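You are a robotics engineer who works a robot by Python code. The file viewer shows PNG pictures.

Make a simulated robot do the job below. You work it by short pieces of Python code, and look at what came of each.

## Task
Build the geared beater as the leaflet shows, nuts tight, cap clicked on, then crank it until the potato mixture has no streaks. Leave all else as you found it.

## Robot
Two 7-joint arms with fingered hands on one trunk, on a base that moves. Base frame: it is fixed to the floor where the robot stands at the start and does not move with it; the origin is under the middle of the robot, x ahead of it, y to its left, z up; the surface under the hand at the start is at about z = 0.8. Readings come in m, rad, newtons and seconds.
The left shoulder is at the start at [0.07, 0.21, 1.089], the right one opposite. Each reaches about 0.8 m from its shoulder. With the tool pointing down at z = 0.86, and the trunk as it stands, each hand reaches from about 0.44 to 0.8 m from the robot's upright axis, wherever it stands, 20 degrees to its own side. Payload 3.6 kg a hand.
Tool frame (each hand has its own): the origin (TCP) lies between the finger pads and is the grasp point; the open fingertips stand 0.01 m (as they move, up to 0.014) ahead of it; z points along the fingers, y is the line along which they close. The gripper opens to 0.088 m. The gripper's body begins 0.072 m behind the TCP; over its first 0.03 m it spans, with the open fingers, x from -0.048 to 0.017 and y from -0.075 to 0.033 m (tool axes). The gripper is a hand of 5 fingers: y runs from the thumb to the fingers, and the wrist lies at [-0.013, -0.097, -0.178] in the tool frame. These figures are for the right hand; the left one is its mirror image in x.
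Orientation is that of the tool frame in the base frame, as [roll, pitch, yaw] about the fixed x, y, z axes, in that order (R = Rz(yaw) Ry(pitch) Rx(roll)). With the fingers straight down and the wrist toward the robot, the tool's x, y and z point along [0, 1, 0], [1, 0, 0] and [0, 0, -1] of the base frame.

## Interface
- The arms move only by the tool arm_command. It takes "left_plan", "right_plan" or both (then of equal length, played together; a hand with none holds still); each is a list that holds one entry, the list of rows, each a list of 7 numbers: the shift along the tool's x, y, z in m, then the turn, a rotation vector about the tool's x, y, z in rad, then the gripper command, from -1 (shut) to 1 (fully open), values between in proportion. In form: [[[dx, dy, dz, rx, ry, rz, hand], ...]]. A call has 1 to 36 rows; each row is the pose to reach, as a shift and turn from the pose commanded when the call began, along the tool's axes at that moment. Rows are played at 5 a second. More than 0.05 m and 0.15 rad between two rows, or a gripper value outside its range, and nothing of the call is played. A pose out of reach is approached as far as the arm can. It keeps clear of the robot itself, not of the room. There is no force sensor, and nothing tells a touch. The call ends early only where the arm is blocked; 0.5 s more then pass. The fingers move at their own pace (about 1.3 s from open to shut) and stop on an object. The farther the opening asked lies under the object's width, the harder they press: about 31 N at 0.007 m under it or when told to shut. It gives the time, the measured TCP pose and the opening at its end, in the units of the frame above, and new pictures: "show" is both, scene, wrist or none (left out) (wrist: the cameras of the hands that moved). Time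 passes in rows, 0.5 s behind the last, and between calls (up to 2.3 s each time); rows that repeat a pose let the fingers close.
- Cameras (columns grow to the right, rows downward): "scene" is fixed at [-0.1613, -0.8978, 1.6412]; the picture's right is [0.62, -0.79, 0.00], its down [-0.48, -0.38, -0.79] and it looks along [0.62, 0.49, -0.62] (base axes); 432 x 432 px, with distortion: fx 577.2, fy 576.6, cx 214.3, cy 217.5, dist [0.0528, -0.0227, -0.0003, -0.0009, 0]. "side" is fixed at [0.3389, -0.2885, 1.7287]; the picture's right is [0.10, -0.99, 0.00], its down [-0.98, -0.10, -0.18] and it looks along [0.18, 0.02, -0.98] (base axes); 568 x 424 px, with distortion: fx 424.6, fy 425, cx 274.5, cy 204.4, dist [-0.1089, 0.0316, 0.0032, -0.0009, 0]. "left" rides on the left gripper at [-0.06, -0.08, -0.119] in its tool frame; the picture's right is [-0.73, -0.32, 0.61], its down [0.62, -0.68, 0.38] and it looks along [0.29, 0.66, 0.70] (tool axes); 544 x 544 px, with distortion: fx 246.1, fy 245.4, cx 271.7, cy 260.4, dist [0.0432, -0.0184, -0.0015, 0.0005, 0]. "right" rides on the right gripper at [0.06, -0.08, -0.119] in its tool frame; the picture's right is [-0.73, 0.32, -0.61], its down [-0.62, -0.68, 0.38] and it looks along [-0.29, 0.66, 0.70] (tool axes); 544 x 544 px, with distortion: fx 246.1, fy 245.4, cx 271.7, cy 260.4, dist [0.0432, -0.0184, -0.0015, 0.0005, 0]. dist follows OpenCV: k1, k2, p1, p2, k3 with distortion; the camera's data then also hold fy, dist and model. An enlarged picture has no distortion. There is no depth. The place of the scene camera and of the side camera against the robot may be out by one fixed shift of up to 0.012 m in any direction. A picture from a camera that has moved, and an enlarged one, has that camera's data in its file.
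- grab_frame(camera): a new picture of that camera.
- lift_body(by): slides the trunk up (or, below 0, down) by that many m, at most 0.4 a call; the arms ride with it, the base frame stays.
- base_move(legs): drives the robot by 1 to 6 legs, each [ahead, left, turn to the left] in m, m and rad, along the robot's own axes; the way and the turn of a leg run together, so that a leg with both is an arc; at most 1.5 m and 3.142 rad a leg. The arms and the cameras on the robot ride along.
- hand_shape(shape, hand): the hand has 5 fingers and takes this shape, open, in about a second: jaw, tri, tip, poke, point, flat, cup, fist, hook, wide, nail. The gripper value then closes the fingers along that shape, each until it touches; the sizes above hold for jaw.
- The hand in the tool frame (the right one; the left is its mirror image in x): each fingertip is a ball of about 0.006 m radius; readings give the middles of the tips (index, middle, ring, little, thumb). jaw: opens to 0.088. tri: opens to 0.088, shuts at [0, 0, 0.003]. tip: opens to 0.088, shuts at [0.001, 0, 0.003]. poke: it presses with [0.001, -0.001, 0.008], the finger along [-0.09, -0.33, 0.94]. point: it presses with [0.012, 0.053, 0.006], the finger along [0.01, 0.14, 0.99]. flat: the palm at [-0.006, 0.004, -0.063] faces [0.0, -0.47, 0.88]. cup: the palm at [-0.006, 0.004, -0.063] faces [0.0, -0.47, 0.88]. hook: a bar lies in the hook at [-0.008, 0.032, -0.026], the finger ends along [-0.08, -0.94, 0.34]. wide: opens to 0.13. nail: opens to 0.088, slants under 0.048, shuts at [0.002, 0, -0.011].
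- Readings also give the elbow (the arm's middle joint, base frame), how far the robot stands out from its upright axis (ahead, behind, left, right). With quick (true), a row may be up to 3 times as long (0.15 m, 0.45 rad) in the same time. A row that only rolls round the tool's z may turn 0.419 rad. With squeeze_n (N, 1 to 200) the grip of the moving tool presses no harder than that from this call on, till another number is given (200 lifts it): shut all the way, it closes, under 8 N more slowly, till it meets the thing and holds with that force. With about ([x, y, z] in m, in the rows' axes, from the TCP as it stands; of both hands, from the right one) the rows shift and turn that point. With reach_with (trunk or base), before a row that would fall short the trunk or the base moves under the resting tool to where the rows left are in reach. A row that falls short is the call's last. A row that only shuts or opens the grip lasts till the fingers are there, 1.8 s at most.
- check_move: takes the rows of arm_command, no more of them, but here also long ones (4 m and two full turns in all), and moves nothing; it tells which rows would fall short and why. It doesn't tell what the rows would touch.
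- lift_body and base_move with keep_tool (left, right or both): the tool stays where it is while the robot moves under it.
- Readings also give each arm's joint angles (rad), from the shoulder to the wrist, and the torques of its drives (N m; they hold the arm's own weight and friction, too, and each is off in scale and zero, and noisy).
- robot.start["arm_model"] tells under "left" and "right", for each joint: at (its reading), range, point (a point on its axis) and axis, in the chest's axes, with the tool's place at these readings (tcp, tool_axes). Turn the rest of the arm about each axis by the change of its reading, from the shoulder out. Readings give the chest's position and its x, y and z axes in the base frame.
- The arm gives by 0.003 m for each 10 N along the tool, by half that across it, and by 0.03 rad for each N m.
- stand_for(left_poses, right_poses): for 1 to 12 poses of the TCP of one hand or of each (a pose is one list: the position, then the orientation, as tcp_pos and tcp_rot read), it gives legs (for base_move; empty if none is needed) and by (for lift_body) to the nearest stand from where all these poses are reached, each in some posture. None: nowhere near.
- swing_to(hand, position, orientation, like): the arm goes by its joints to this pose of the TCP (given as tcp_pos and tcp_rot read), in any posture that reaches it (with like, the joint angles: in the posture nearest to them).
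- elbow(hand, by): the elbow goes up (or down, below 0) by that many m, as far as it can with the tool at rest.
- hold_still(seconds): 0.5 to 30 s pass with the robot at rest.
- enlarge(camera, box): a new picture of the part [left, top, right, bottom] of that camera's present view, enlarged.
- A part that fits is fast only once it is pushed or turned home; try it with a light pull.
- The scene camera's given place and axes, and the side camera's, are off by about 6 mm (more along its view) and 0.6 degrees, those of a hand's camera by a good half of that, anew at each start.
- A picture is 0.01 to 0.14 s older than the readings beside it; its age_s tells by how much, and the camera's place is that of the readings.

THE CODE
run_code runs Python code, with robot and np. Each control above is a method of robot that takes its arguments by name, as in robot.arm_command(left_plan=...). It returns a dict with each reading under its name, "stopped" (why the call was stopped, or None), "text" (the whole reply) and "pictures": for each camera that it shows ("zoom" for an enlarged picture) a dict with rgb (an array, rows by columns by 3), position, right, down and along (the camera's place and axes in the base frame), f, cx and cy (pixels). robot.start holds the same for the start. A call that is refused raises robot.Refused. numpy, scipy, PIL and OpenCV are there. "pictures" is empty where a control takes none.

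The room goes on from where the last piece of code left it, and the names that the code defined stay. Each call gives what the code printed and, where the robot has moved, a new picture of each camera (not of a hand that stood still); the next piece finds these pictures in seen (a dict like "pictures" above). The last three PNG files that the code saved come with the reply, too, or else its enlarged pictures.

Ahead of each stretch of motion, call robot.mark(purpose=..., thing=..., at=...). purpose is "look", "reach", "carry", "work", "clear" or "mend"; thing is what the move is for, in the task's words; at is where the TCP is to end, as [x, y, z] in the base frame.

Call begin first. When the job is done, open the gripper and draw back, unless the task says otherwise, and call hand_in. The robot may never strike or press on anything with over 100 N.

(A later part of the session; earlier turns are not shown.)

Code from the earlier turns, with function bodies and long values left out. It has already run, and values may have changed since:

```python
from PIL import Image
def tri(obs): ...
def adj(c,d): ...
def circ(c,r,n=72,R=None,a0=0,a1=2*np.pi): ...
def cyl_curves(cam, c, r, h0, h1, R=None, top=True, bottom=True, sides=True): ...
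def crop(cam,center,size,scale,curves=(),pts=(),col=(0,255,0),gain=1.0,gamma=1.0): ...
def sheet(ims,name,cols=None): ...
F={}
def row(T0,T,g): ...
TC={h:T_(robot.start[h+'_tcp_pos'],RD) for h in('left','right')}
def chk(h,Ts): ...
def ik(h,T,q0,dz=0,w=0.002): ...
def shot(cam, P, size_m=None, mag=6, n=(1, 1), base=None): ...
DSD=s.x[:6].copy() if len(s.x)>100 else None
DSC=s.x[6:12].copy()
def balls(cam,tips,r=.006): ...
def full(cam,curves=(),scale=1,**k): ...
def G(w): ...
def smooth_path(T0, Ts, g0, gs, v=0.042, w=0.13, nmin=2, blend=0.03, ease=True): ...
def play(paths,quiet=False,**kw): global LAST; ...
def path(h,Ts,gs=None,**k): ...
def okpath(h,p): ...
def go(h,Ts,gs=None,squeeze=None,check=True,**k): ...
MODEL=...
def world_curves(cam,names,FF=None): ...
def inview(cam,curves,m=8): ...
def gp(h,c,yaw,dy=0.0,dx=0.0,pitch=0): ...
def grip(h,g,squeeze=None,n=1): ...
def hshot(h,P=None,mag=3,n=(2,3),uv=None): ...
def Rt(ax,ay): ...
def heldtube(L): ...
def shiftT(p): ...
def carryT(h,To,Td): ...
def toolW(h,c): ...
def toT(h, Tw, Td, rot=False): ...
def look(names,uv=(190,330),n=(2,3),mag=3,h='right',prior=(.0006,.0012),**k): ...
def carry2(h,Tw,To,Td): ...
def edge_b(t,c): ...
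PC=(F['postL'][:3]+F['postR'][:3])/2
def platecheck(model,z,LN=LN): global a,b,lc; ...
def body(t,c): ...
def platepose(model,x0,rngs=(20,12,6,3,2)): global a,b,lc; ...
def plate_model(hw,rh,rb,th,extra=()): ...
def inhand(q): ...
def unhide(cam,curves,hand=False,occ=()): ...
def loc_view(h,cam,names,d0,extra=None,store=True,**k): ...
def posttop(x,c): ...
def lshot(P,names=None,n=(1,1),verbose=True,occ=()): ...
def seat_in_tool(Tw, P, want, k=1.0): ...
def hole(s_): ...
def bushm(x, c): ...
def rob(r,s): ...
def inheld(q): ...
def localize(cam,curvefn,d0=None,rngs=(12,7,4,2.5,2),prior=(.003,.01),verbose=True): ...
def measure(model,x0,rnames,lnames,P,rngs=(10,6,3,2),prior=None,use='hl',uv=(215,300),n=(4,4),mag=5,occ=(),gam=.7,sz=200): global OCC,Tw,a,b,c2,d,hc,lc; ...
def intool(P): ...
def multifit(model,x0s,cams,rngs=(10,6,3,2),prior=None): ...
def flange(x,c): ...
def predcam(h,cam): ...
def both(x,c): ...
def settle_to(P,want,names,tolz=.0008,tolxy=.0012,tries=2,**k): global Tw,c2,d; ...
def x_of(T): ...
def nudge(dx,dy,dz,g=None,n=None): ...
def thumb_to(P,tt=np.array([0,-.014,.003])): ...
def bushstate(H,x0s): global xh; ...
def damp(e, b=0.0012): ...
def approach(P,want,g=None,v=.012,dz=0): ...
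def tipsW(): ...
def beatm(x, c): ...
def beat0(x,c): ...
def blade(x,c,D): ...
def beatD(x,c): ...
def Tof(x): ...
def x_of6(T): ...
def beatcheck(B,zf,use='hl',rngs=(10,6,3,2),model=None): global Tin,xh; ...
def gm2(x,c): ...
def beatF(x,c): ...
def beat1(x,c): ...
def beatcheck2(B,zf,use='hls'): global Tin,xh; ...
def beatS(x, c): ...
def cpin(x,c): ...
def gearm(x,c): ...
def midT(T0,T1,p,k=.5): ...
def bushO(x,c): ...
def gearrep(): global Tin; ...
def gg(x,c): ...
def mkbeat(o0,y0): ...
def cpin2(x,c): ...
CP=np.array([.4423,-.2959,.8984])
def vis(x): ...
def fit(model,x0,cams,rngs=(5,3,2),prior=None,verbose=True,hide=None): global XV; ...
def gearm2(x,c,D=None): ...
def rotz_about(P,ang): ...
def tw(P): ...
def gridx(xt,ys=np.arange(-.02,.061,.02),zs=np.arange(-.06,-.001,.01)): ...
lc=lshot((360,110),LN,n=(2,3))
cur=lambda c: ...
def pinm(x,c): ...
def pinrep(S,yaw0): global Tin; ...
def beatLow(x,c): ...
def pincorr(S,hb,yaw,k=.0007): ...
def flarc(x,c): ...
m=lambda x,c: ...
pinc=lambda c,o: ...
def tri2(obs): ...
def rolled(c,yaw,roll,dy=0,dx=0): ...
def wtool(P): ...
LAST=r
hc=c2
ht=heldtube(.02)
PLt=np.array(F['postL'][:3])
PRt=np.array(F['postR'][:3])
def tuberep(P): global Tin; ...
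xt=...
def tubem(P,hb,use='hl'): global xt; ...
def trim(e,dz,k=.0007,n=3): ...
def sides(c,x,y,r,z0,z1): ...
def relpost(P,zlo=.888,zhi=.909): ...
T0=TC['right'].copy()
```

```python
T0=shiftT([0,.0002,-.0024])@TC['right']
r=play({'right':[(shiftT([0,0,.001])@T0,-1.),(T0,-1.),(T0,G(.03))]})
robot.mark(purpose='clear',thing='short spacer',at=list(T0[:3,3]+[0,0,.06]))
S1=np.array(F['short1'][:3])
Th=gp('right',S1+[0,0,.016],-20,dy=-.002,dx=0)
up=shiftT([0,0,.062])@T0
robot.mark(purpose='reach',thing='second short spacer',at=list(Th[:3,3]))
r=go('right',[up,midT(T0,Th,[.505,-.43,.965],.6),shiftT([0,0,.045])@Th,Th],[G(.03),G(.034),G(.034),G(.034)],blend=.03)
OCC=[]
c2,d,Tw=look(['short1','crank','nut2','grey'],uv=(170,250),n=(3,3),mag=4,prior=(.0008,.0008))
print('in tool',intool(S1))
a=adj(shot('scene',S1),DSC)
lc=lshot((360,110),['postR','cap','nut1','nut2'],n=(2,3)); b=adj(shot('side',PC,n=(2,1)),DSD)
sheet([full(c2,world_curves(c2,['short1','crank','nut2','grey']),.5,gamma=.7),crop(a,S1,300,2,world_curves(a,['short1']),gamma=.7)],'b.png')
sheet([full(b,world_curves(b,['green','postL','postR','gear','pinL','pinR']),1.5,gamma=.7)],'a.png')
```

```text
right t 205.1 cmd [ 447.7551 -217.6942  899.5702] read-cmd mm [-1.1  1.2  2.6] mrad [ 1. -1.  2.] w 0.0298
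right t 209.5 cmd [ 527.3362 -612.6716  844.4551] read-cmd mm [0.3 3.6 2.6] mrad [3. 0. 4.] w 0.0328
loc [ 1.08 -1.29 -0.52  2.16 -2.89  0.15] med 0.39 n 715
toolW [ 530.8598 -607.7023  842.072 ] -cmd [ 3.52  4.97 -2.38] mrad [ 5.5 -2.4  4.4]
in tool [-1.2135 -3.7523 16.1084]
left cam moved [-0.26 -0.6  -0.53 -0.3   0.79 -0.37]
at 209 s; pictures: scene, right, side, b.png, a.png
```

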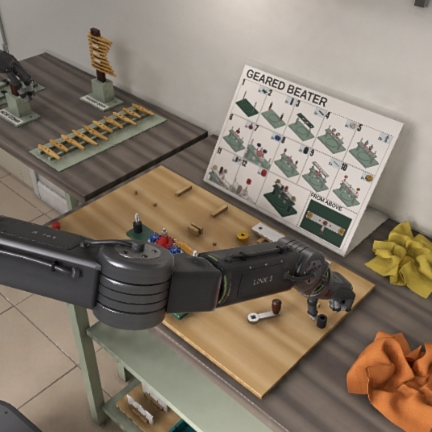

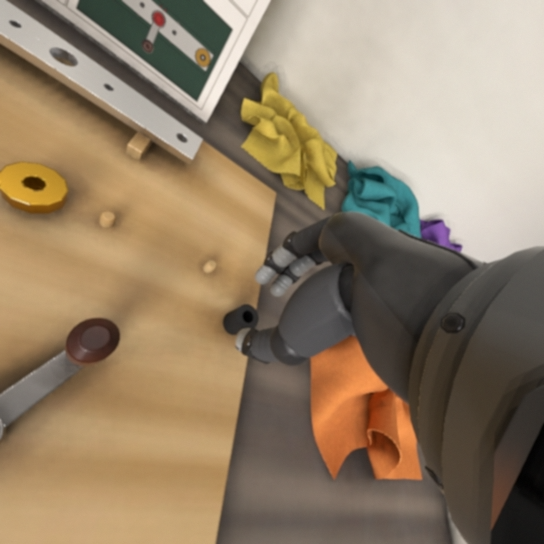

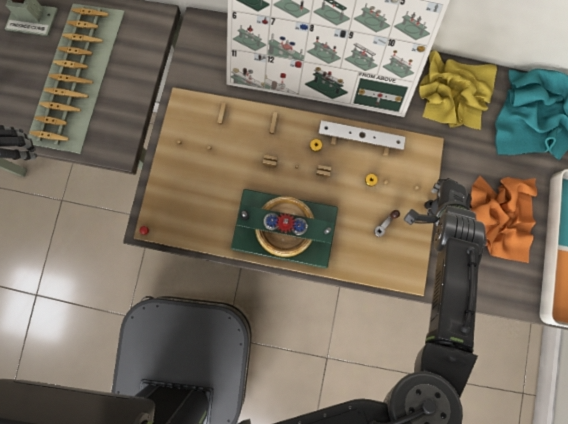

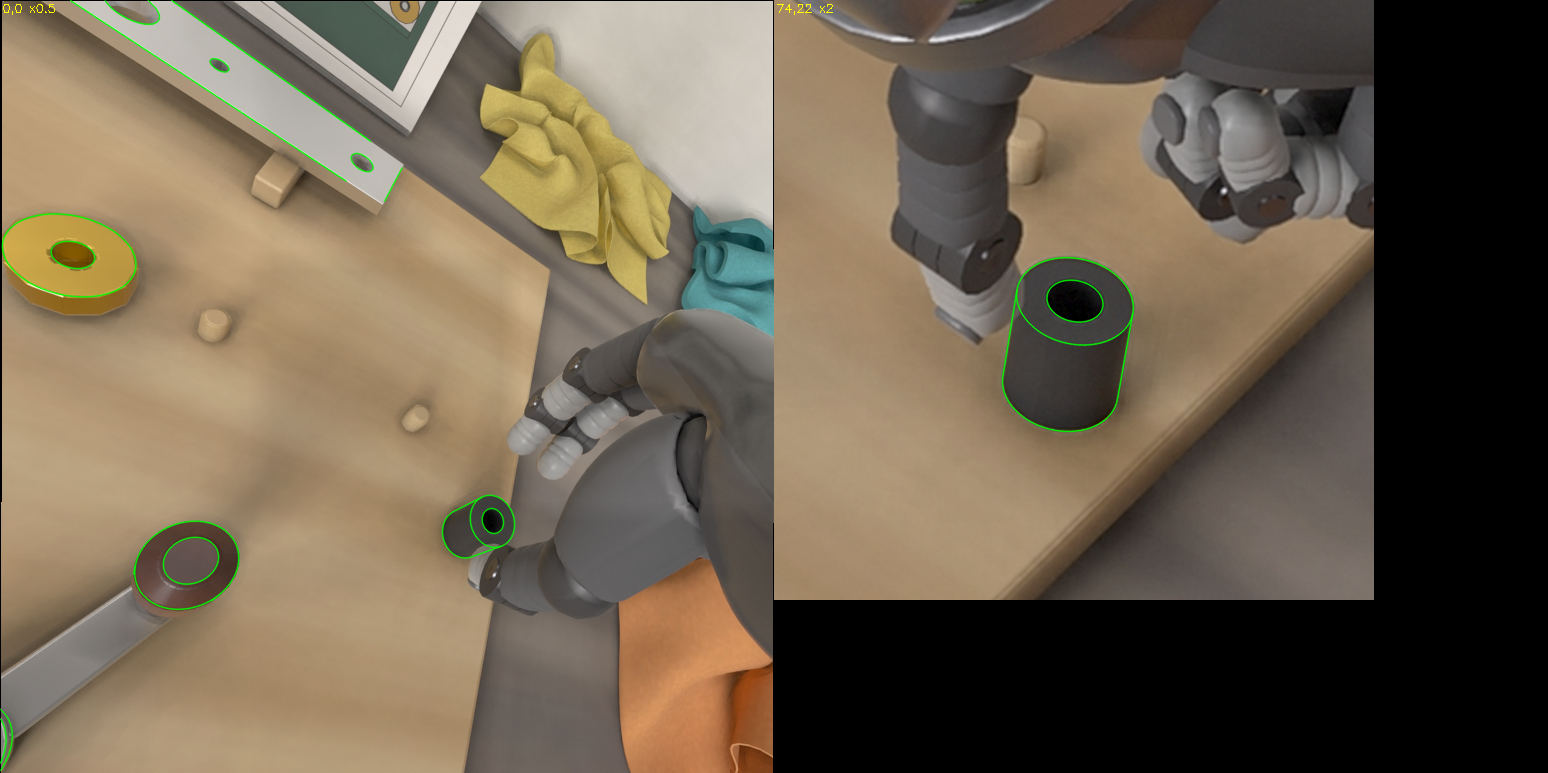

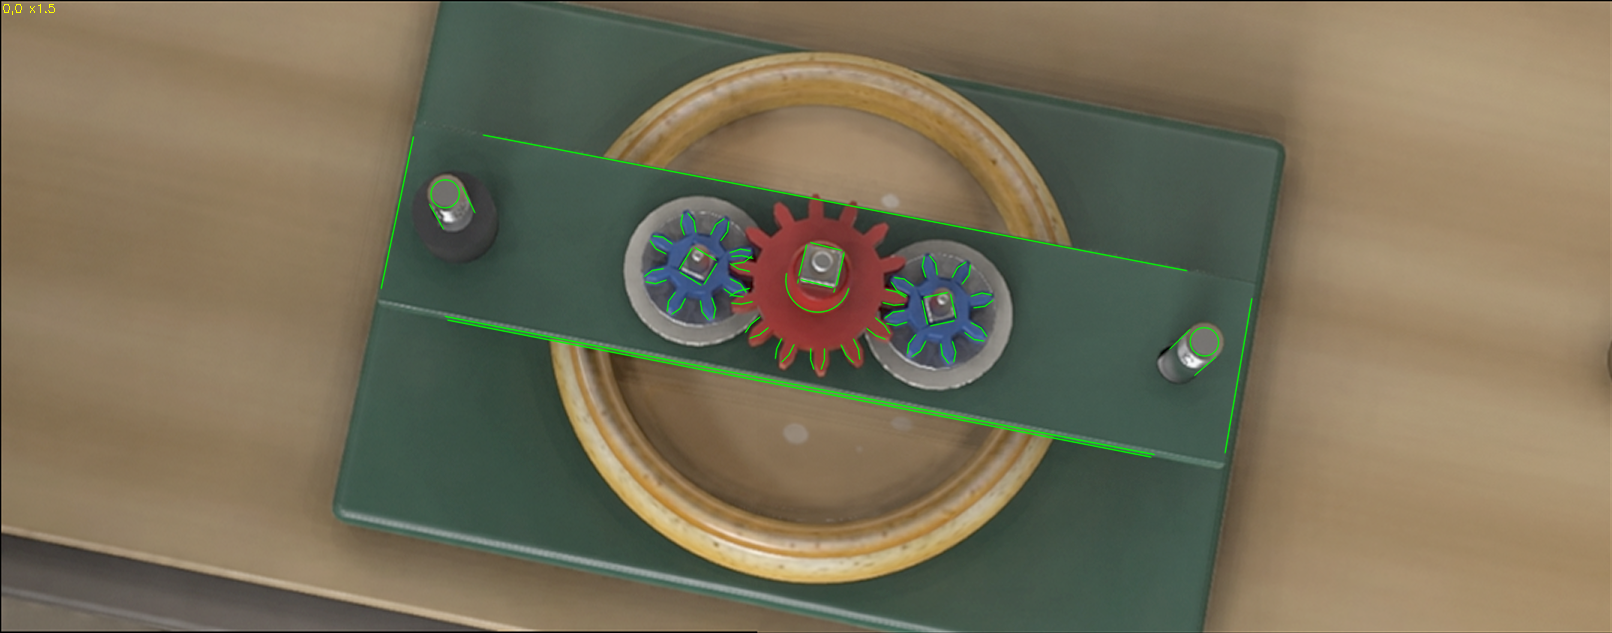

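```python
F['shortL']=np.array([*PLt[:2],.9034,.8834,.0089,.0043]); MODEL['shortL']=lambda x,c: cyl_curves(c,[x[0],x[1],0],x[4],x[3],x[2])
lc=lshot((360,110),['postR','postL','cap','nut1','nut2'],n=(2,3))
xgp=fit(MODEL['green'],F['green'],[b,lc],rngs=(4,3,2),prior=[1,1,.0001,.002,.002,1]); print((xgp-F['green'])*1000); F['green']=xgp
F['shortL'][:3]=fit(lambda x,c:MODEL['shortL'](np.r_[x,.8834,.0089],c),F['shortL'][:3],[b,lc],rngs=(4,3,2))
robot.mark(purpose='reach',thing='second short spacer',at=list(S1-[0,0,.006]))
r=approach(S1,np.array([-.0002,-.0008,-.006]),g=G(.03),v=.008)
c2,d,Tw=look(['short1','crank','nut2','grey'],uv=(170,250),n=(3,3),mag=4,prior=(.0008,.0008))
print('in tool',intool(S1),LAST['right_fingertips'])
e=intool(S1)
assert abs(e[0])<1.6 and abs(e[1]+.8)<2 and -9<e[2]<-3
r=grip('right',-1.,12)
robot.mark(purpose='carry',thing='second short spacer',at=[.433,-.383,.899])
r=nudge(0,0,.025,n=4)
c2,d,Tw=look(['crank','nut2','grey'],uv=(170,250),n=(3,3),mag=4,prior=(.0008,.0008)); hc=c2; hc['hand']=True
a=adj(shot('scene',S1+[0,0,.015]),DSC)
xt=multifit(ht,[[*(S1+[0,0,z-.02]),0,0] for z in(.023,.026)],[hc,a],rngs=(10,6,3,2))
print('bottom in tool',intool(xt))
sheet([crop(c2,xt[:3]+[0,0,.01],300,2,ht(xt,c2),gamma=.6),crop(a,xt[:3]+[0,0,.01],200,3,ht(xt,a),gamma=.6)],'b.png')
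```

```text
left cam moved [-0.14 -0.55 -0.01  0.2   1.12 -0.39]
fit [ 442.26 -295.63  883.5    -4.45    1.07  -84.3 ] med|r| 0.38 n 249
[ 0.1822  0.5157  0.1187 -4.4532  1.0658  1.4458]
fit [ 448.89 -214.83  903.41] med|r| 0.23 n 274
right t 210.8 cmd [ 525.4682 -612.5969  822.3398] read-cmd mm [0.9 2.4 1.4] mrad [3. 0. 4.] w 0.0305
loc [ 1.03 -0.87 -0.33  1.5  -3.06  0.62] med 0.44 n 592
toolW [ 529.6761 -608.4398  818.9222] -cmd [ 4.21  4.16 -3.42] mrad [ 4.9 -2.6  4.9]
in tool [ 0.0173 -2.8756 -7.0351] [[0.0072, 0.0208, 0.0041], [-0.0073, 0.0203, 0.0024], [-0.021, -0.0065, -0.0469], [-0.0303, -0.0073, -0.052], [-0.0005, -0.0221, 0.0025]]
Traceback (most recent call last):
  File "code147", line 11, in <module>
    assert abs(e[0])<1.6 and abs(e[1]+.8)<2 and -9<e[2]<-3
           ^^^^^^^^^^^^^^^^^^^^^^^^^^^^^^^^^^^^^^^^^^^^^^^
AssertionError
at 211 s; pictures: scene, right, side, 2673_zoom.png, 2674_zoom.png, 2675_zoom.png
```

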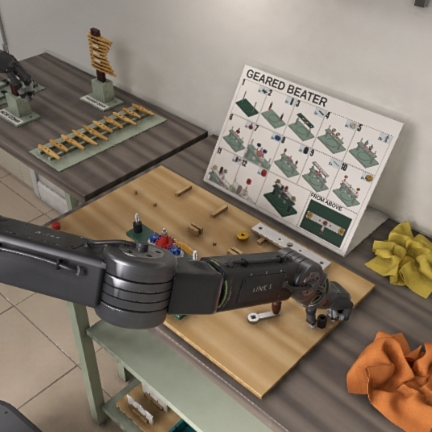

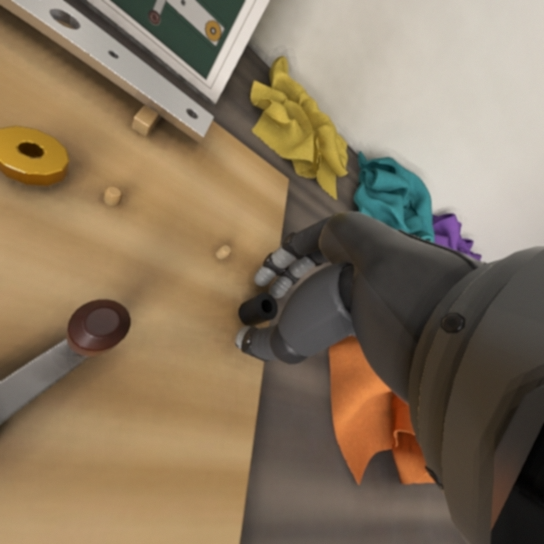

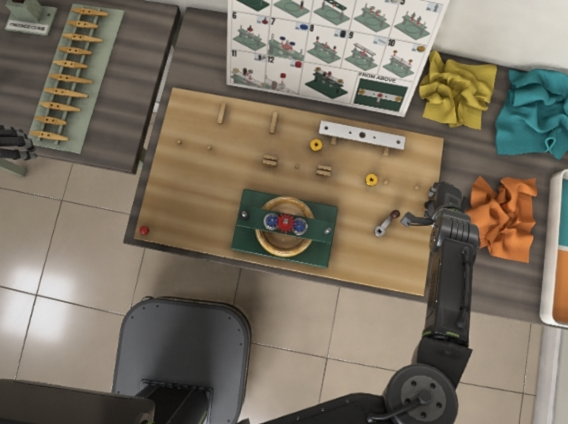

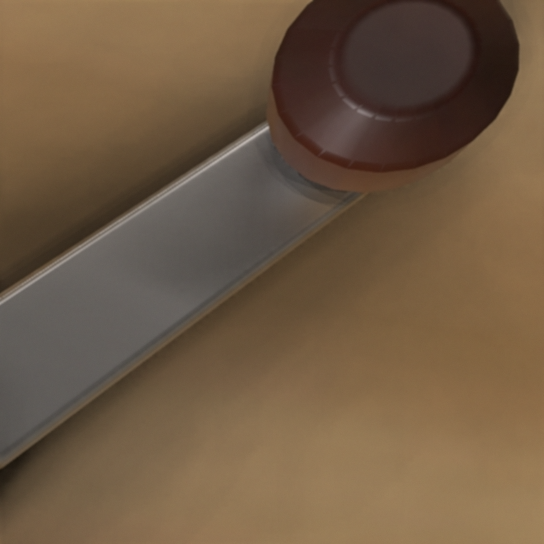

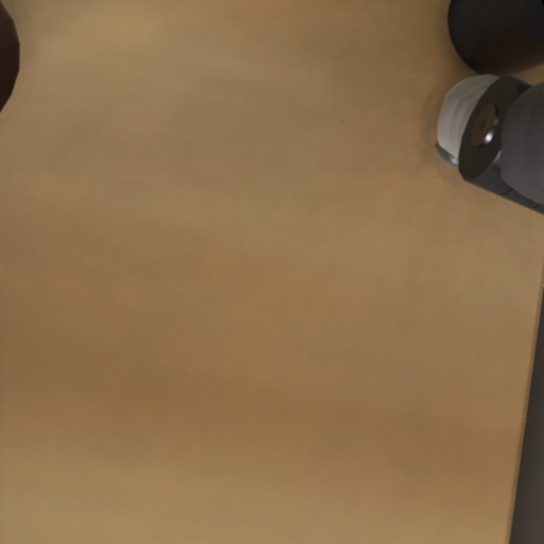

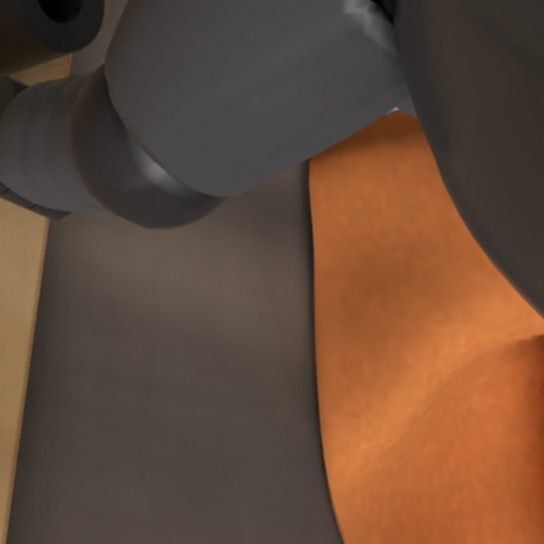

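```python
T1=shiftT(-.0012*TC['right'][:3,1])@TC['right']
r=play({'right':[(T1,G(.026)),(T1,-1.)]},squeeze_n=12)
robot.mark(purpose='carry',thing='second short spacer',at=[.433,-.383,.899])
r=nudge(0,0,.025,n=4)
c2,d,Tw=look(['crank','nut2','grey'],uv=(170,250),n=(3,3),mag=4,prior=(.0008,.0008)); hc=c2; hc['hand']=True
a=adj(shot('scene',S1+[0,0,.015]),DSC)
xt=multifit(ht,[[*(S1+[0,0,z-.02]),0,0] for z in(.023,.026)],[hc,a],rngs=(10,6,3,2))
print('bottom in tool',intool(xt))
sheet([crop(c2,xt[:3]+[0,0,.01],300,2,ht(xt,c2),gamma=.6),crop(a,xt[:3]+[0,0,.01],200,3,ht(xt,a),gamma=.6)],'b.png')
```

```text
right t 212.4 cmd [ 524.3405 -612.1865  822.3398] read-cmd mm [1.  1.8 1.2] mrad [3. 0. 4.] w 0.0114
right t 213.8 cmd [ 524.3405 -612.1865  847.3398] read-cmd mm [-0.8  2.3  2. ] mrad [3. 0. 4.] w 0.01
loc [ 2.11 -0.74 -0.19  1.89 -3.89  0.14] med 0.45 n 592
toolW [ 527.9186 -607.9869  844.6819] -cmd [ 3.58  4.2  -2.66] mrad [ 5.2 -3.4  4.4]
best 0.74 [ 526.82 -607.55  832.34   20.54   31.48]
bottom in tool [-0.0311 -1.2017 12.3447]
at 214 s; pictures: scene, right, side, b.png
```

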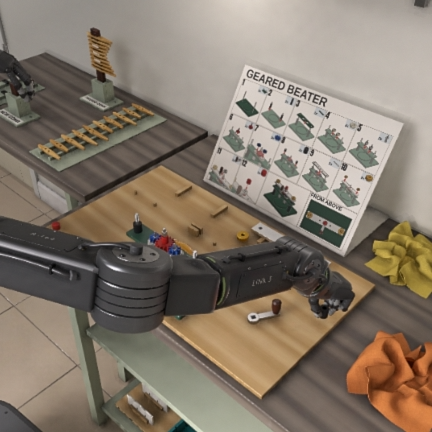

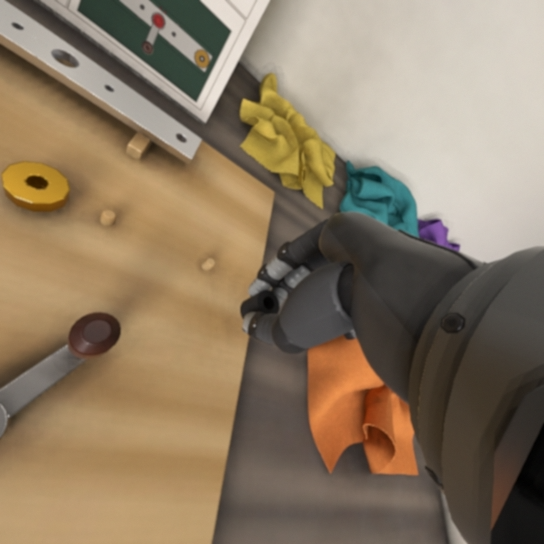

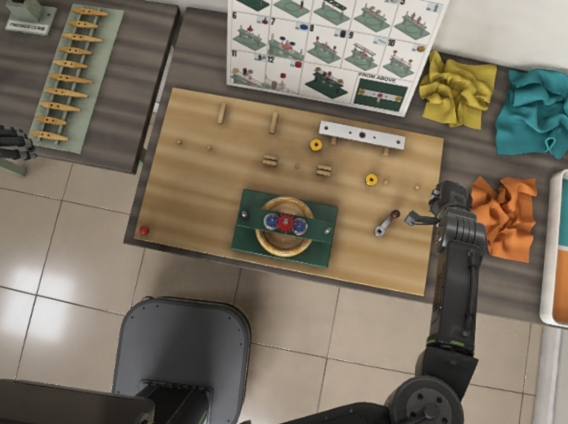

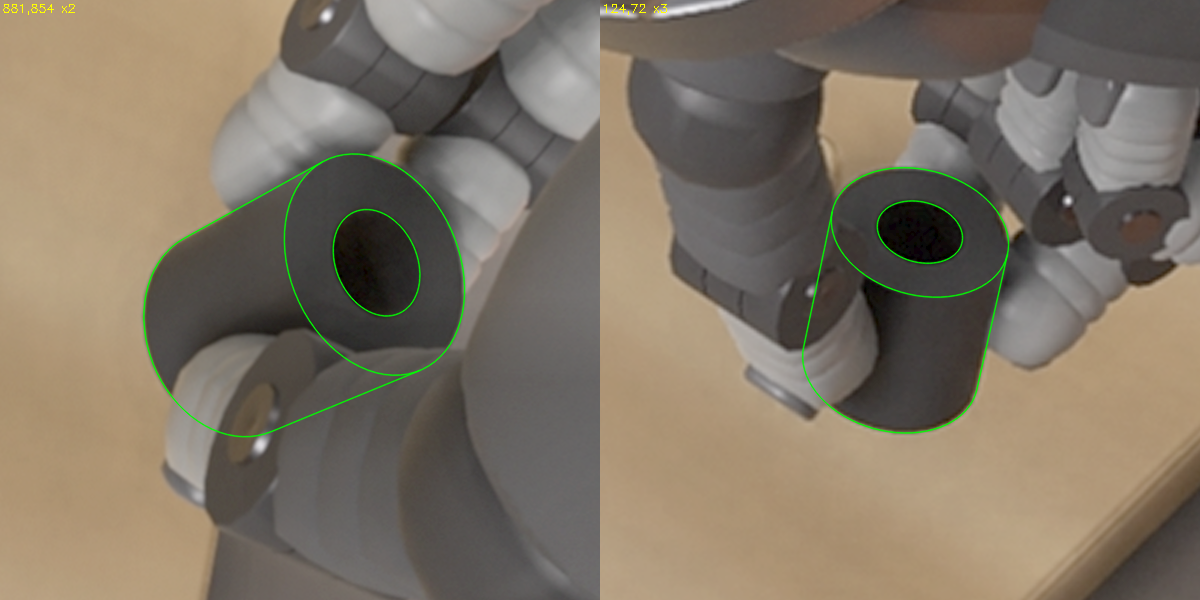

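```python
To=Tof(np.r_[xt,0]); Tin=np.linalg.inv(Tw)@To
Td=Tof(np.r_[PRt+[0,0,.004],0,0,np.radians(15)])
Tt=carry2('right',Tw,To,Td); Tt[:3,3]+=[.001,0,0]
print(Tt[:3,3])
T0=TC['right']
r=go('right',[midT(T0,Tt,[.51,-.575,.915],.2),midT(T0,Tt,[.455,-.435,.968],.8),shiftT([0,0,.02])@Tt,Tt],v=.04,blend=.025)
RN=['green','postL','postR','shortL','crank']; LN=['postL','postR','cap','nut1','nut2','shortL']
tubem(PRt,.004,use='hs')
def relpost(P,cams,zlo=.888,zhi=.909):
    m=lambda x,c: sides(c,x[0],x[1],.004,zlo,zhi)
    xp=fit(m,P[:2],cams,rngs=(8,5,3,2))
    def mt(x,c):
        R=Rt(xt[3],xt[4]); return cyl_curves(c,[x[0],x[1],xt[2]],.00893,0,.02,R,top=False,bottom=False)
    xs_=fit(mt,xt[:2],cams,rngs=(4,3,2))
    print('post-F',(xp-P[:2])*1000,'tube-post',(xs_-xp)*1000)
    sheet([crop(c,P-[0,0,.005],450 if c.get('hand') else 240,600/(450 if c.get('hand') else 240),m(xp,c)+mt(xs_,c),gamma=.7) for c in cams],'b.png')
    return xs_-xp
e=relpost(PRt,[hc,a,lc])
```

```text
[ 0.4333 -0.383   0.9459]
right t 217.0 cmd [ 433.2936 -382.9719  945.8932] read-cmd mm [0.2 2.7 1.9] mrad [3. 3. 3.] w 0.0103
loc [ 0.03 -0.17 -0.78 -1.32 -0.26  0.53] med 0.36 n 233
toolW [ 435.399  -378.1936  942.6346] -cmd [ 2.11  4.78 -3.26] mrad [1.5 2.5 3.1]
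left cam moved [-0.15 -0.09 -0.01 -0.16  1.26 -0.35]
fit [ 434.88 -379.29  930.26  -23.82   10.15] med|r| 0.41 n 357
bottom [-0.2603 -0.5122  3.4094] top [-0.0574 -0.0358 23.4027] in tool [-1.0434 -0.8486 12.3574] w 0.0103
fit [ 435.02 -378.71] med|r| 0.23 n 117
fit [ 434.72 -379.12] med|r| 0.36 n 82
post-F [-0.1137  0.0613] tube-post [-0.3045 -0.4108]
at 217 s; pictures: scene, right, side, a.png, b.png
```

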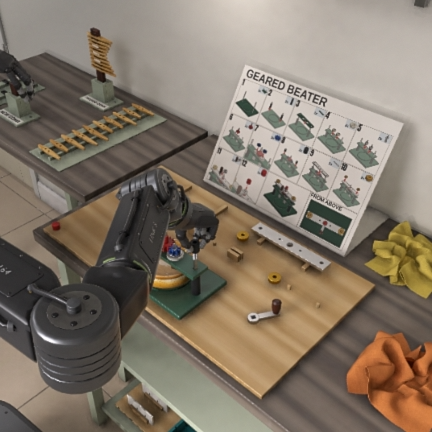

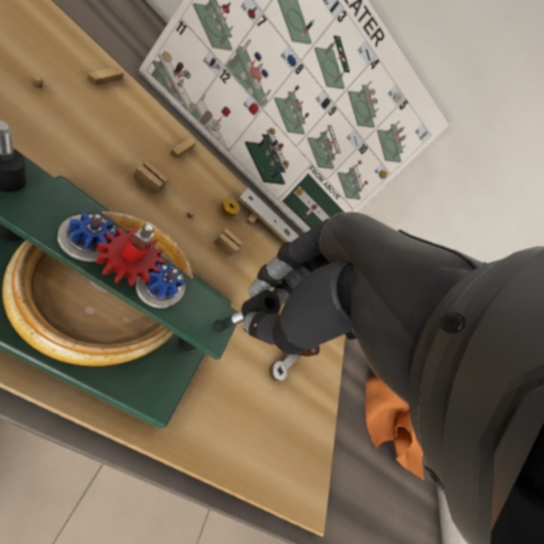

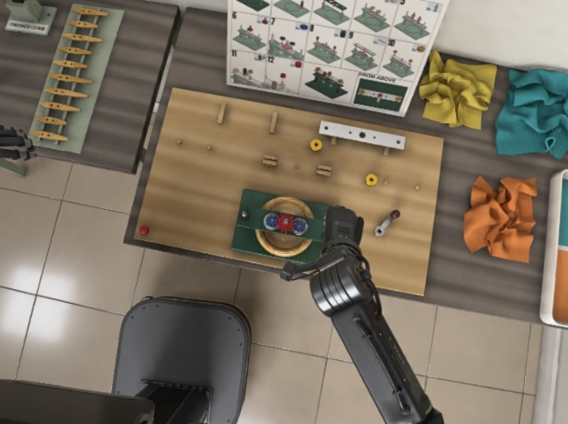

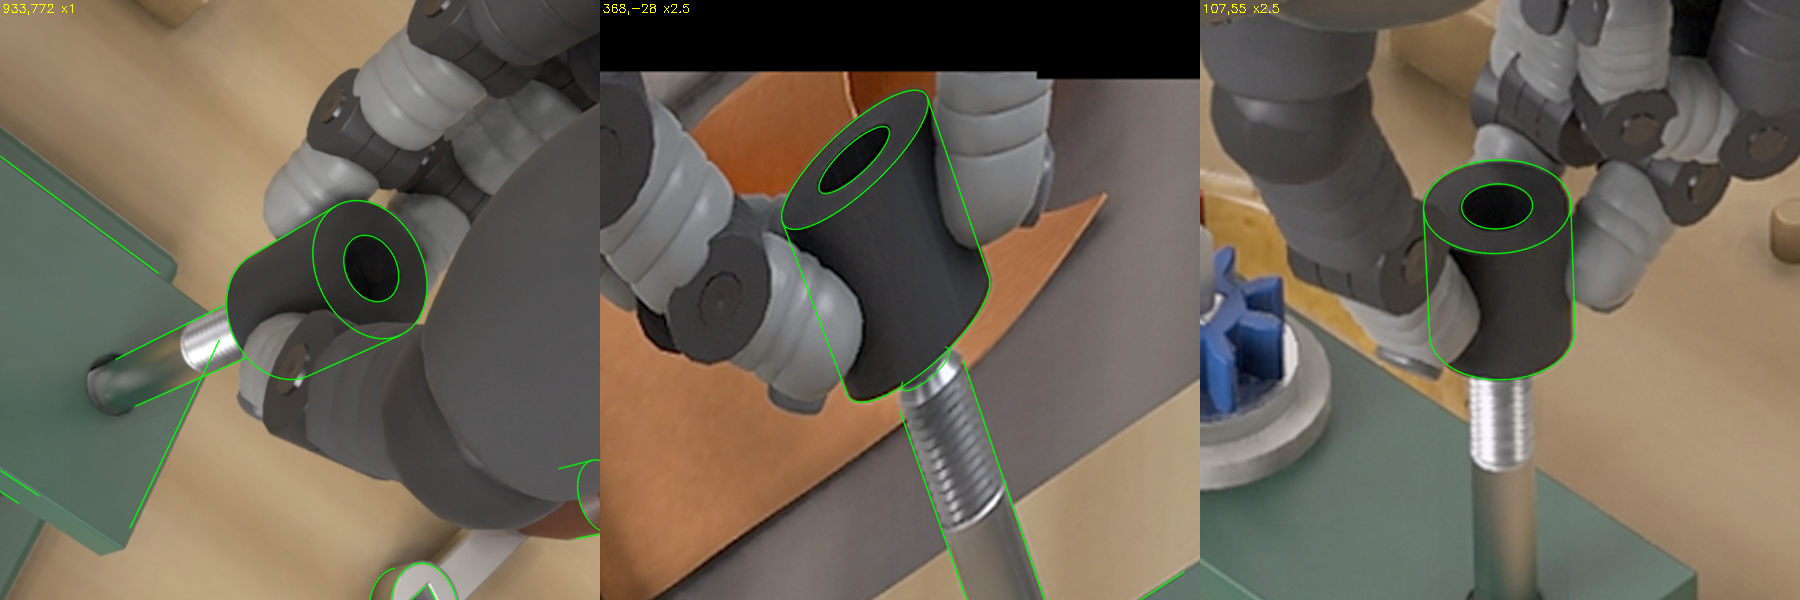

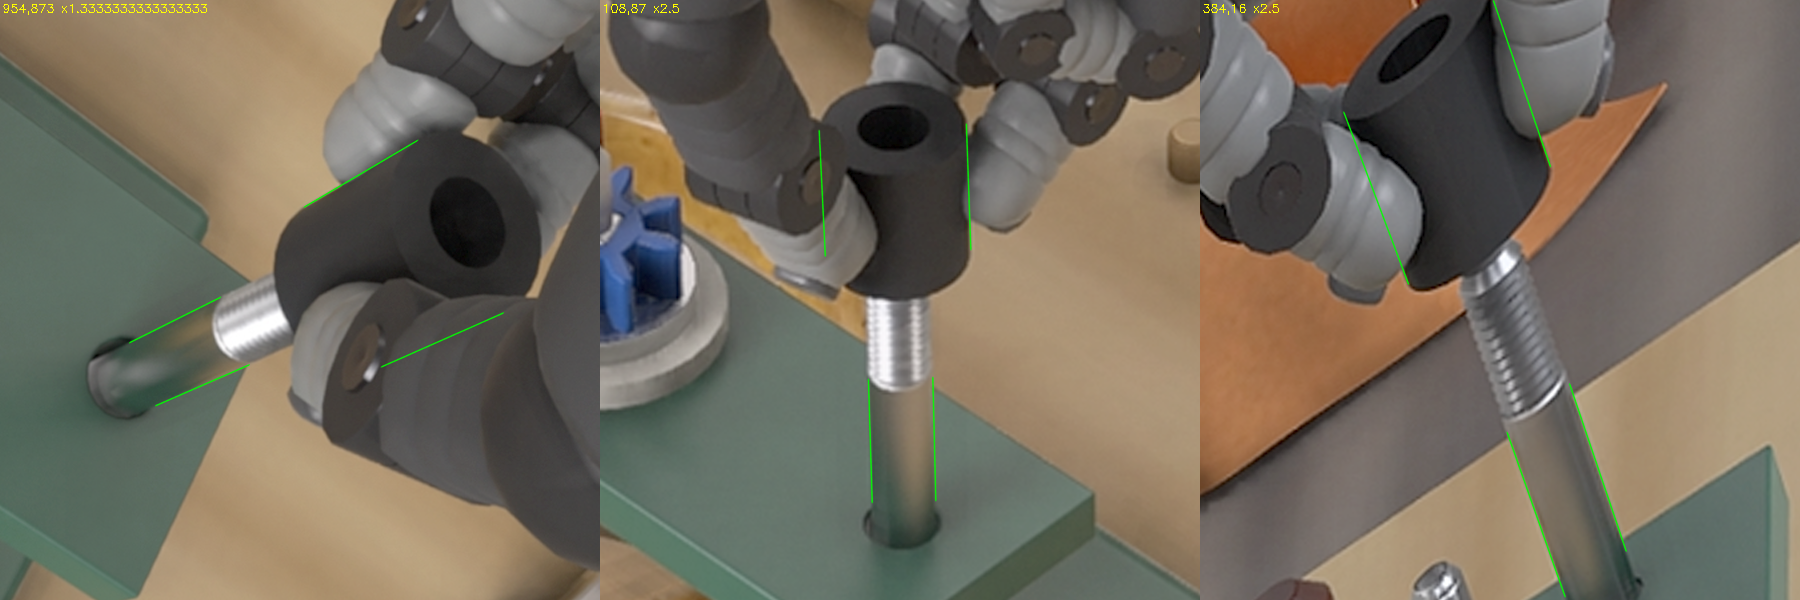

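```python
T0=TC['right'].copy()
r=play({'right':[(shiftT(v_)@T0,-1.) for v_ in([.0002,.0003,-.0003],[.0002,.0003,-.0015],[.0002,.0003,-.004],[.0002,.0003,-.007],[.0002,.0003,-.009])]})
tubem(PRt,-.0055,use='hls')
if abs(intool(xt)[2]-12.4)<.9 and xt[2]<PRt[2]-.003:
    r=nudge(0,0,-(xt[2]-.8834-.002),n=9)
    tubem(PRt,-.041,use='hs')
```

```text
right t 218.4 cmd [ 433.4936 -382.6719  936.8932] read-cmd mm [0.9 2.2 2. ] mrad [2. 3. 5.] w 0.0108
loc [ 0.21  0.01 -0.44  0.1   0.24 -1.83] med 0.36 n 208
toolW [ 436.2571 -378.227   933.9302] -cmd [ 2.76  4.44 -2.96] mrad [1.9 3.1 2.8]
left cam moved [-0.01 -0.05 -0.05 -0.24  1.42 -0.36]
fit [ 435.34 -379.44  921.82   -0.03   -1.42] med|r| 0.26 n 550
bottom [ 0.2062 -0.666  -5.0366] top [ 0.1777 -0.6654 14.9634] in tool [-1.203  -1.2117 12.0877] w 0.0108
right t 220.4 cmd [ 433.4936 -382.6719  900.4758] read-cmd mm [0.  3.2 3.3] mrad [2. 2. 4.] w 0.0109
loc [ 0.27 -0.51  0.62  0.03 -0.84  0.4 ] med 0.34 n 188
toolW [ 435.7021 -377.5691  899.9905] -cmd [ 2.21  5.1  -0.49] mrad [1.7 1.  4. ]
left cam moved [-0.32  0.09  0.14 -0.24  0.91 -0.56]
fit [ 435.54 -378.95  887.02    9.71  -15.67] med|r| 0.39 n 342
bottom [  0.4002  -0.1741 -39.8351] top [  0.0868  -0.3683 -19.8385] in tool [-1.2993 -0.5092 12.9709] w 0.0109
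at 220 s; pictures: scene, right, side, a.png
```

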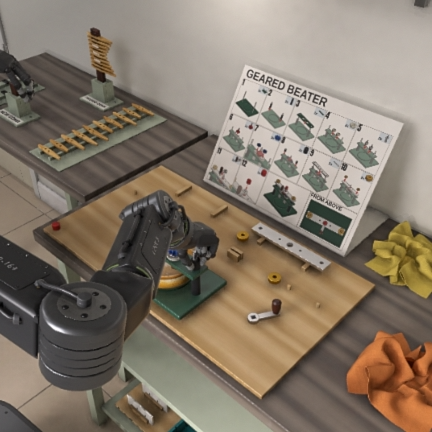

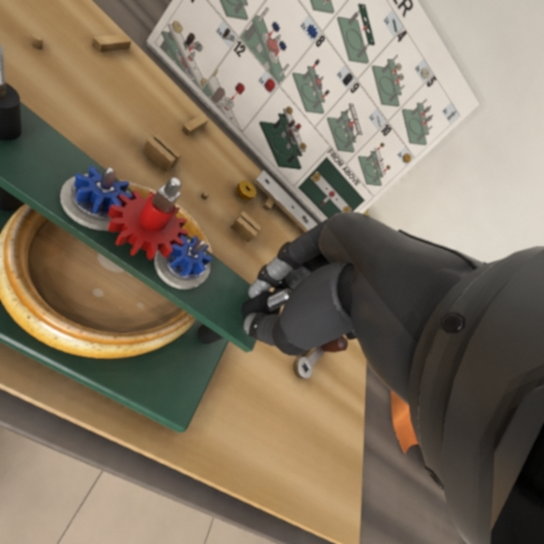

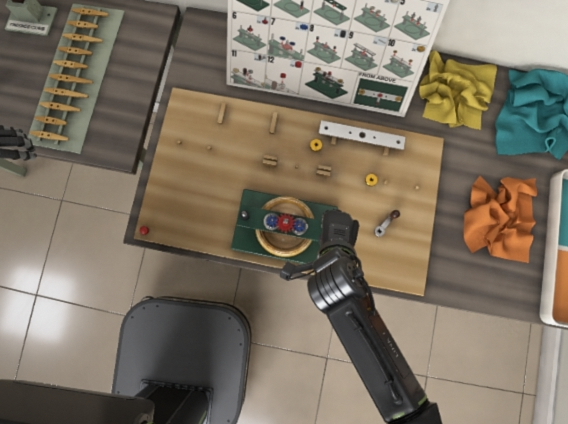

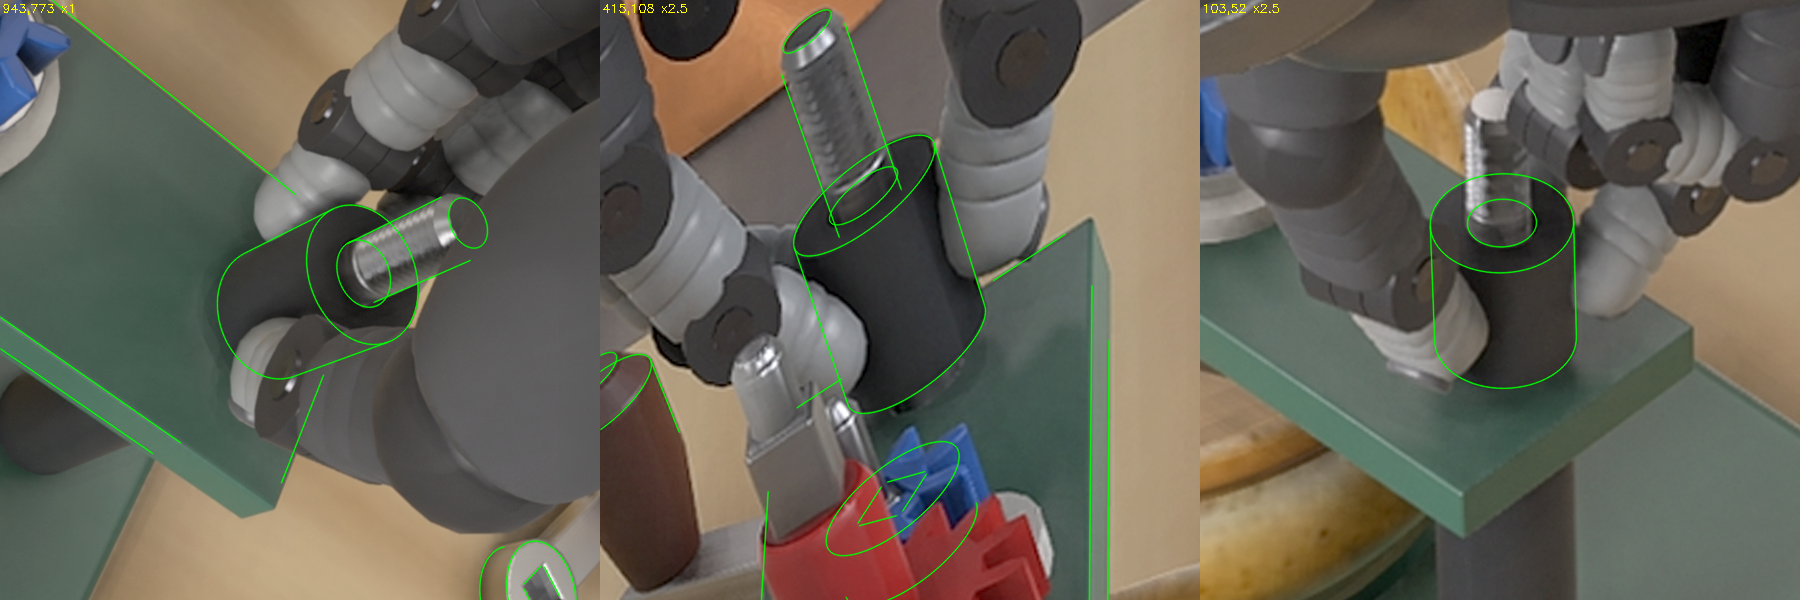

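```python
T0=shiftT([0,0,-.0032])@TC['right']
r=play({'right':[(shiftT([0,0,.001])@T0,-1.),(T0,-1.),(T0,G(.03))]})
robot.mark(purpose='clear',thing='second short spacer',at=list(T0[:3,3]+[0,0,.05]))
GP=np.array(F['grey'][:3])
Th=gp('right',GP+[0,0,.018],np.degrees(F['grey'][3]),dy=-.001,dx=0)
up=shiftT([0,0,.055])@T0
print(robot.check_move(right_plan=[[row(TC['right'],up,0),row(TC['right'],Th,0),row(TC['right'],shiftT([0,0,-.02])@Th,0)]])['text'])
Image.fromarray(np.zeros((8,8,3),np.uint8)).save('a.png')
```

```text
right t 222.3 cmd [ 433.4936 -382.6719  897.2758] read-cmd mm [-0.1  1.3  1.8] mrad [2. 2. 4.] w 0.0319
every row is in reach
right fingertips at the last pose, as now bent (base frame): [[0.687, -0.444, 0.822], [0.686, -0.459, 0.822], [0.658, -0.47, 0.874], [0.656, -0.48, 0.878], [0.644, -0.447, 0.823]]
at 222 s; pictures: scene, right, side, a.png
```

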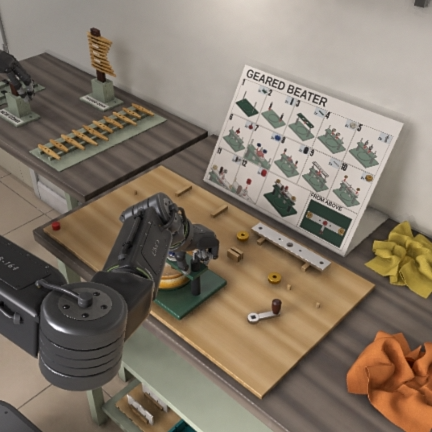

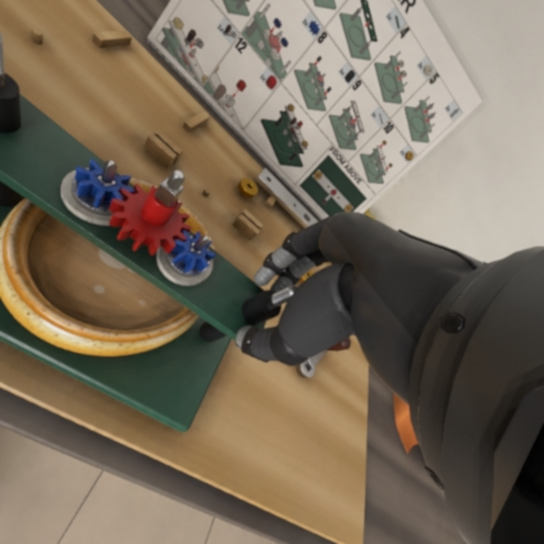

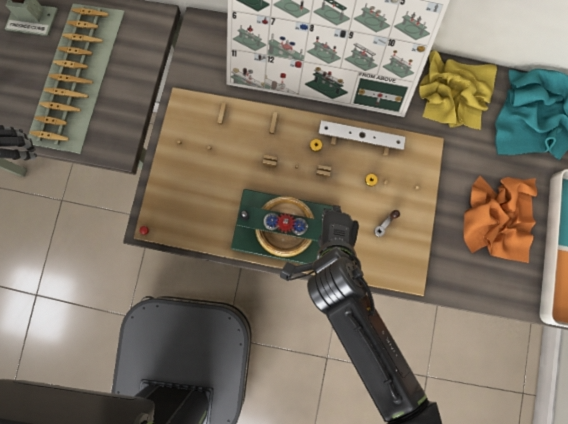

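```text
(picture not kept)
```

```python
s0=adj(robot.grab_frame(camera='scene')['pictures']['scene'],DSC); b0=adj(robot.grab_frame(camera='side')['pictures']['side'],DSD)
print(tri([(s0,(344,256)),(b0,(418,117))]),tri([(s0,(204,179)),(b0,(226,84))]))
RN=['green','postL','postR','shortL','crank']
c2,d,Tw=look(['green','postR','shortL','nut1','grey'],uv=(170,240),n=(4,3),mag=5,prior=(.0005,.0008)); hc=c2; hc['hand']=True
lc=lshot((360,110),LN,n=(2,3)); b=adj(shot('side',PC,n=(2,1)),DSD)
def pintop(x,c): return cyl_curves(c,[x[0],x[1],0],.0025,.9025,.9095,top=False,bottom=False)
def pinsq(x,c): return pinm(np.r_[x[:3],0,0,x[3]],c)
res={}
for nm in('pinL','pinR'):
    res[nm]=fit(pinsq,F[nm][[0,1,2,5]],[hc,lc,b],rngs=(4,3,2))
xg=fit(gearm2,F['gear'],[hc,lc,b],rngs=(4,3,2))
pm=lambda x,c:[circ([x[0],x[1],.9268],.003)]+sides(c,x[0],x[1],.004,.906,.922)
pl=fit(pm,PLt[:2],[lc,b],rngs=(4,3,2)); pr=fit(pm,PRt[:2],[hc,lc,b],rngs=(4,3,2))
cen=(pl+pr)/2; u=(pl-pr)/np.linalg.norm(pl-pr); v=np.array([u[1],-u[0]])
print('posts',pl,pr,np.linalg.norm(pl-pr))
for nm,p_,s_ in(('pinL',res['pinL'][:2],1),('pinR',res['pinR'][:2],-1),('gear',xg[:2],0)): print(nm,'across, along err',(p_-cen)@v*1000,((p_-cen)@u-.0275*s_)*1000)
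cur=lambda c:pinsq(res['pinL'],c)+pinsq(res['pinR'],c)+gearm2(xg,c)
sheet([crop(hc,CP,900,.7,cur(hc),gamma=.7),crop(lc,CP,300,2.1,cur(lc),gamma=.7),crop(b,CP,300,2.1,cur(b),gamma=.7)],'a.png')
```

```text
(array([ 0.7123, -0.5618,  0.8292]), array([0.0104, 0.0104])) (array([ 0.7662, -0.1259,  0.802 ]), array([0.0014, 0.0014]))
loc [ 0.66  0.53  0.03 -0.66 -1.15 -0.77] med 0.39 n 516
toolW [ 435.9481 -378.6152  894.7654] -cmd [ 2.45  4.06 -2.51] mrad [1.  0.7 2.8]
left cam moved [-0.17 -0.15  0.01 -0.02  1.07 -0.39]
fit [ 443.53 -269.7   900.6  -443.59] med|r| 0.46 n 390
fit [ 439.57 -323.16  900.79  324.44] med|r| 0.45 n 357
fit [ 442.26 -296.36  901.14    7.15    0.48 1490.55] med|r| 0.41 n 836
fit [ 449.4  -214.85] med|r| 0.38 n 195
fit [ 435.09 -378.88] med|r| 0.38 n 150
posts [ 0.4494 -0.2148] [ 0.4351 -0.3789] 0.1646509366813194
pinL across, along err -1.0829393378078567 -0.3299251664558994
pinR across, along err -0.38539955499943335 1.0718291403182083
gear across, along err -0.0374096956830222 0.5064745459606339
at 222 s; pictures: a.png
```

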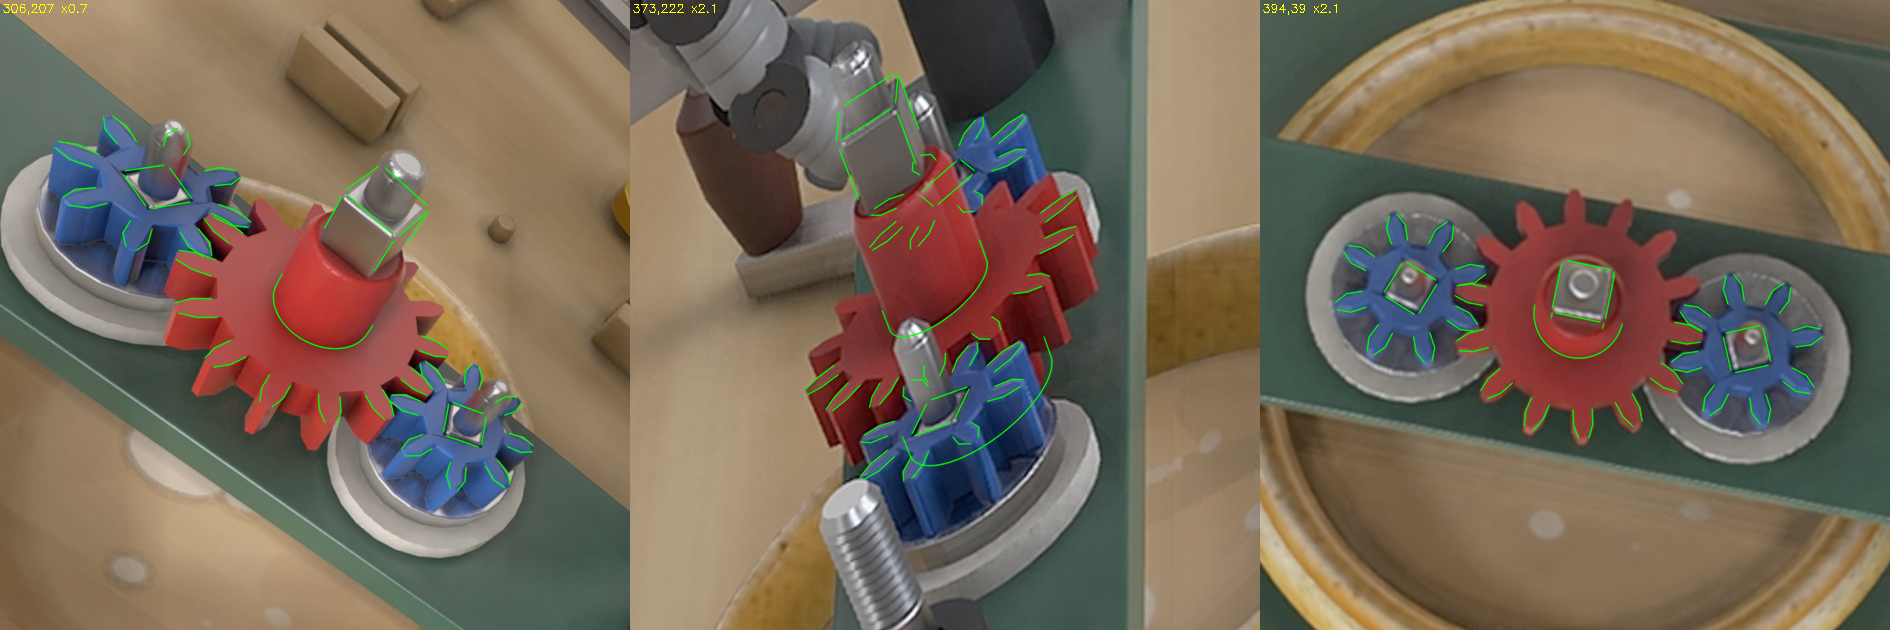

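```python
F['gear']=xg.copy()
for nm in res: F[nm]=np.r_[res[nm][:3],0,0,res[nm][3]]
F['shortR']=np.array([*PRt[:2],.9034,.8834,.0089,.0043]); MODEL['shortR']=MODEL['shortL']
robot.mark(purpose='reach',thing='grey plate',at=list(Th[:3,3]))
T0=TC['right']
r=go('right',[up,midT(T0,Th,[.58,-.425,.935],.6),shiftT([0,0,.035])@Th,Th],[G(.03),G(.044),G(.046),G(.046)],blend=.03)
OCC=[]
c2,d,Tw=look(['grey','nut1','nut2'],uv=(230,320),n=(4,3),mag=4,prior=(.0008,.0008))
print('in tool',intool(GP), 'yaw',np.degrees(np.arctan2(Tw[1,1],Tw[0,1])))
a=adj(shot('scene',GP,n=(2,1)),DSC); tp=np.array(LAST['right_fingertips'])[[0,1,4]]@Tw[:3,:3].T+Tw[:3,3]
sheet([full(c2,world_curves(c2,['grey','nut1','nut2'])+balls(c2,tp),.45,gamma=.7),crop(a,GP,(600,430),1.5,world_curves(a,['grey'])+balls(a,tp),gamma=.7)],'b.png')
```

```text
right t 224.9 cmd [ 666.0946 -451.7218  843.4307] read-cmd mm [-2.   0.6  2.5] mrad [ 2. -4.  5.] w 0.0451
loc [ 0.21  0.64 -1.2   0.24 -0.07 -1.6 ] med 0.48 n 594
toolW [ 666.0137 -448.1507  840.1915] -cmd [-0.08  3.57 -3.24] mrad [ 1.9 -3.8  3.1]
in tool [ 1.0231  0.4343 17.2648] yaw -4.835847190238555
at 225 s; pictures: scene, right, side, b.png
```

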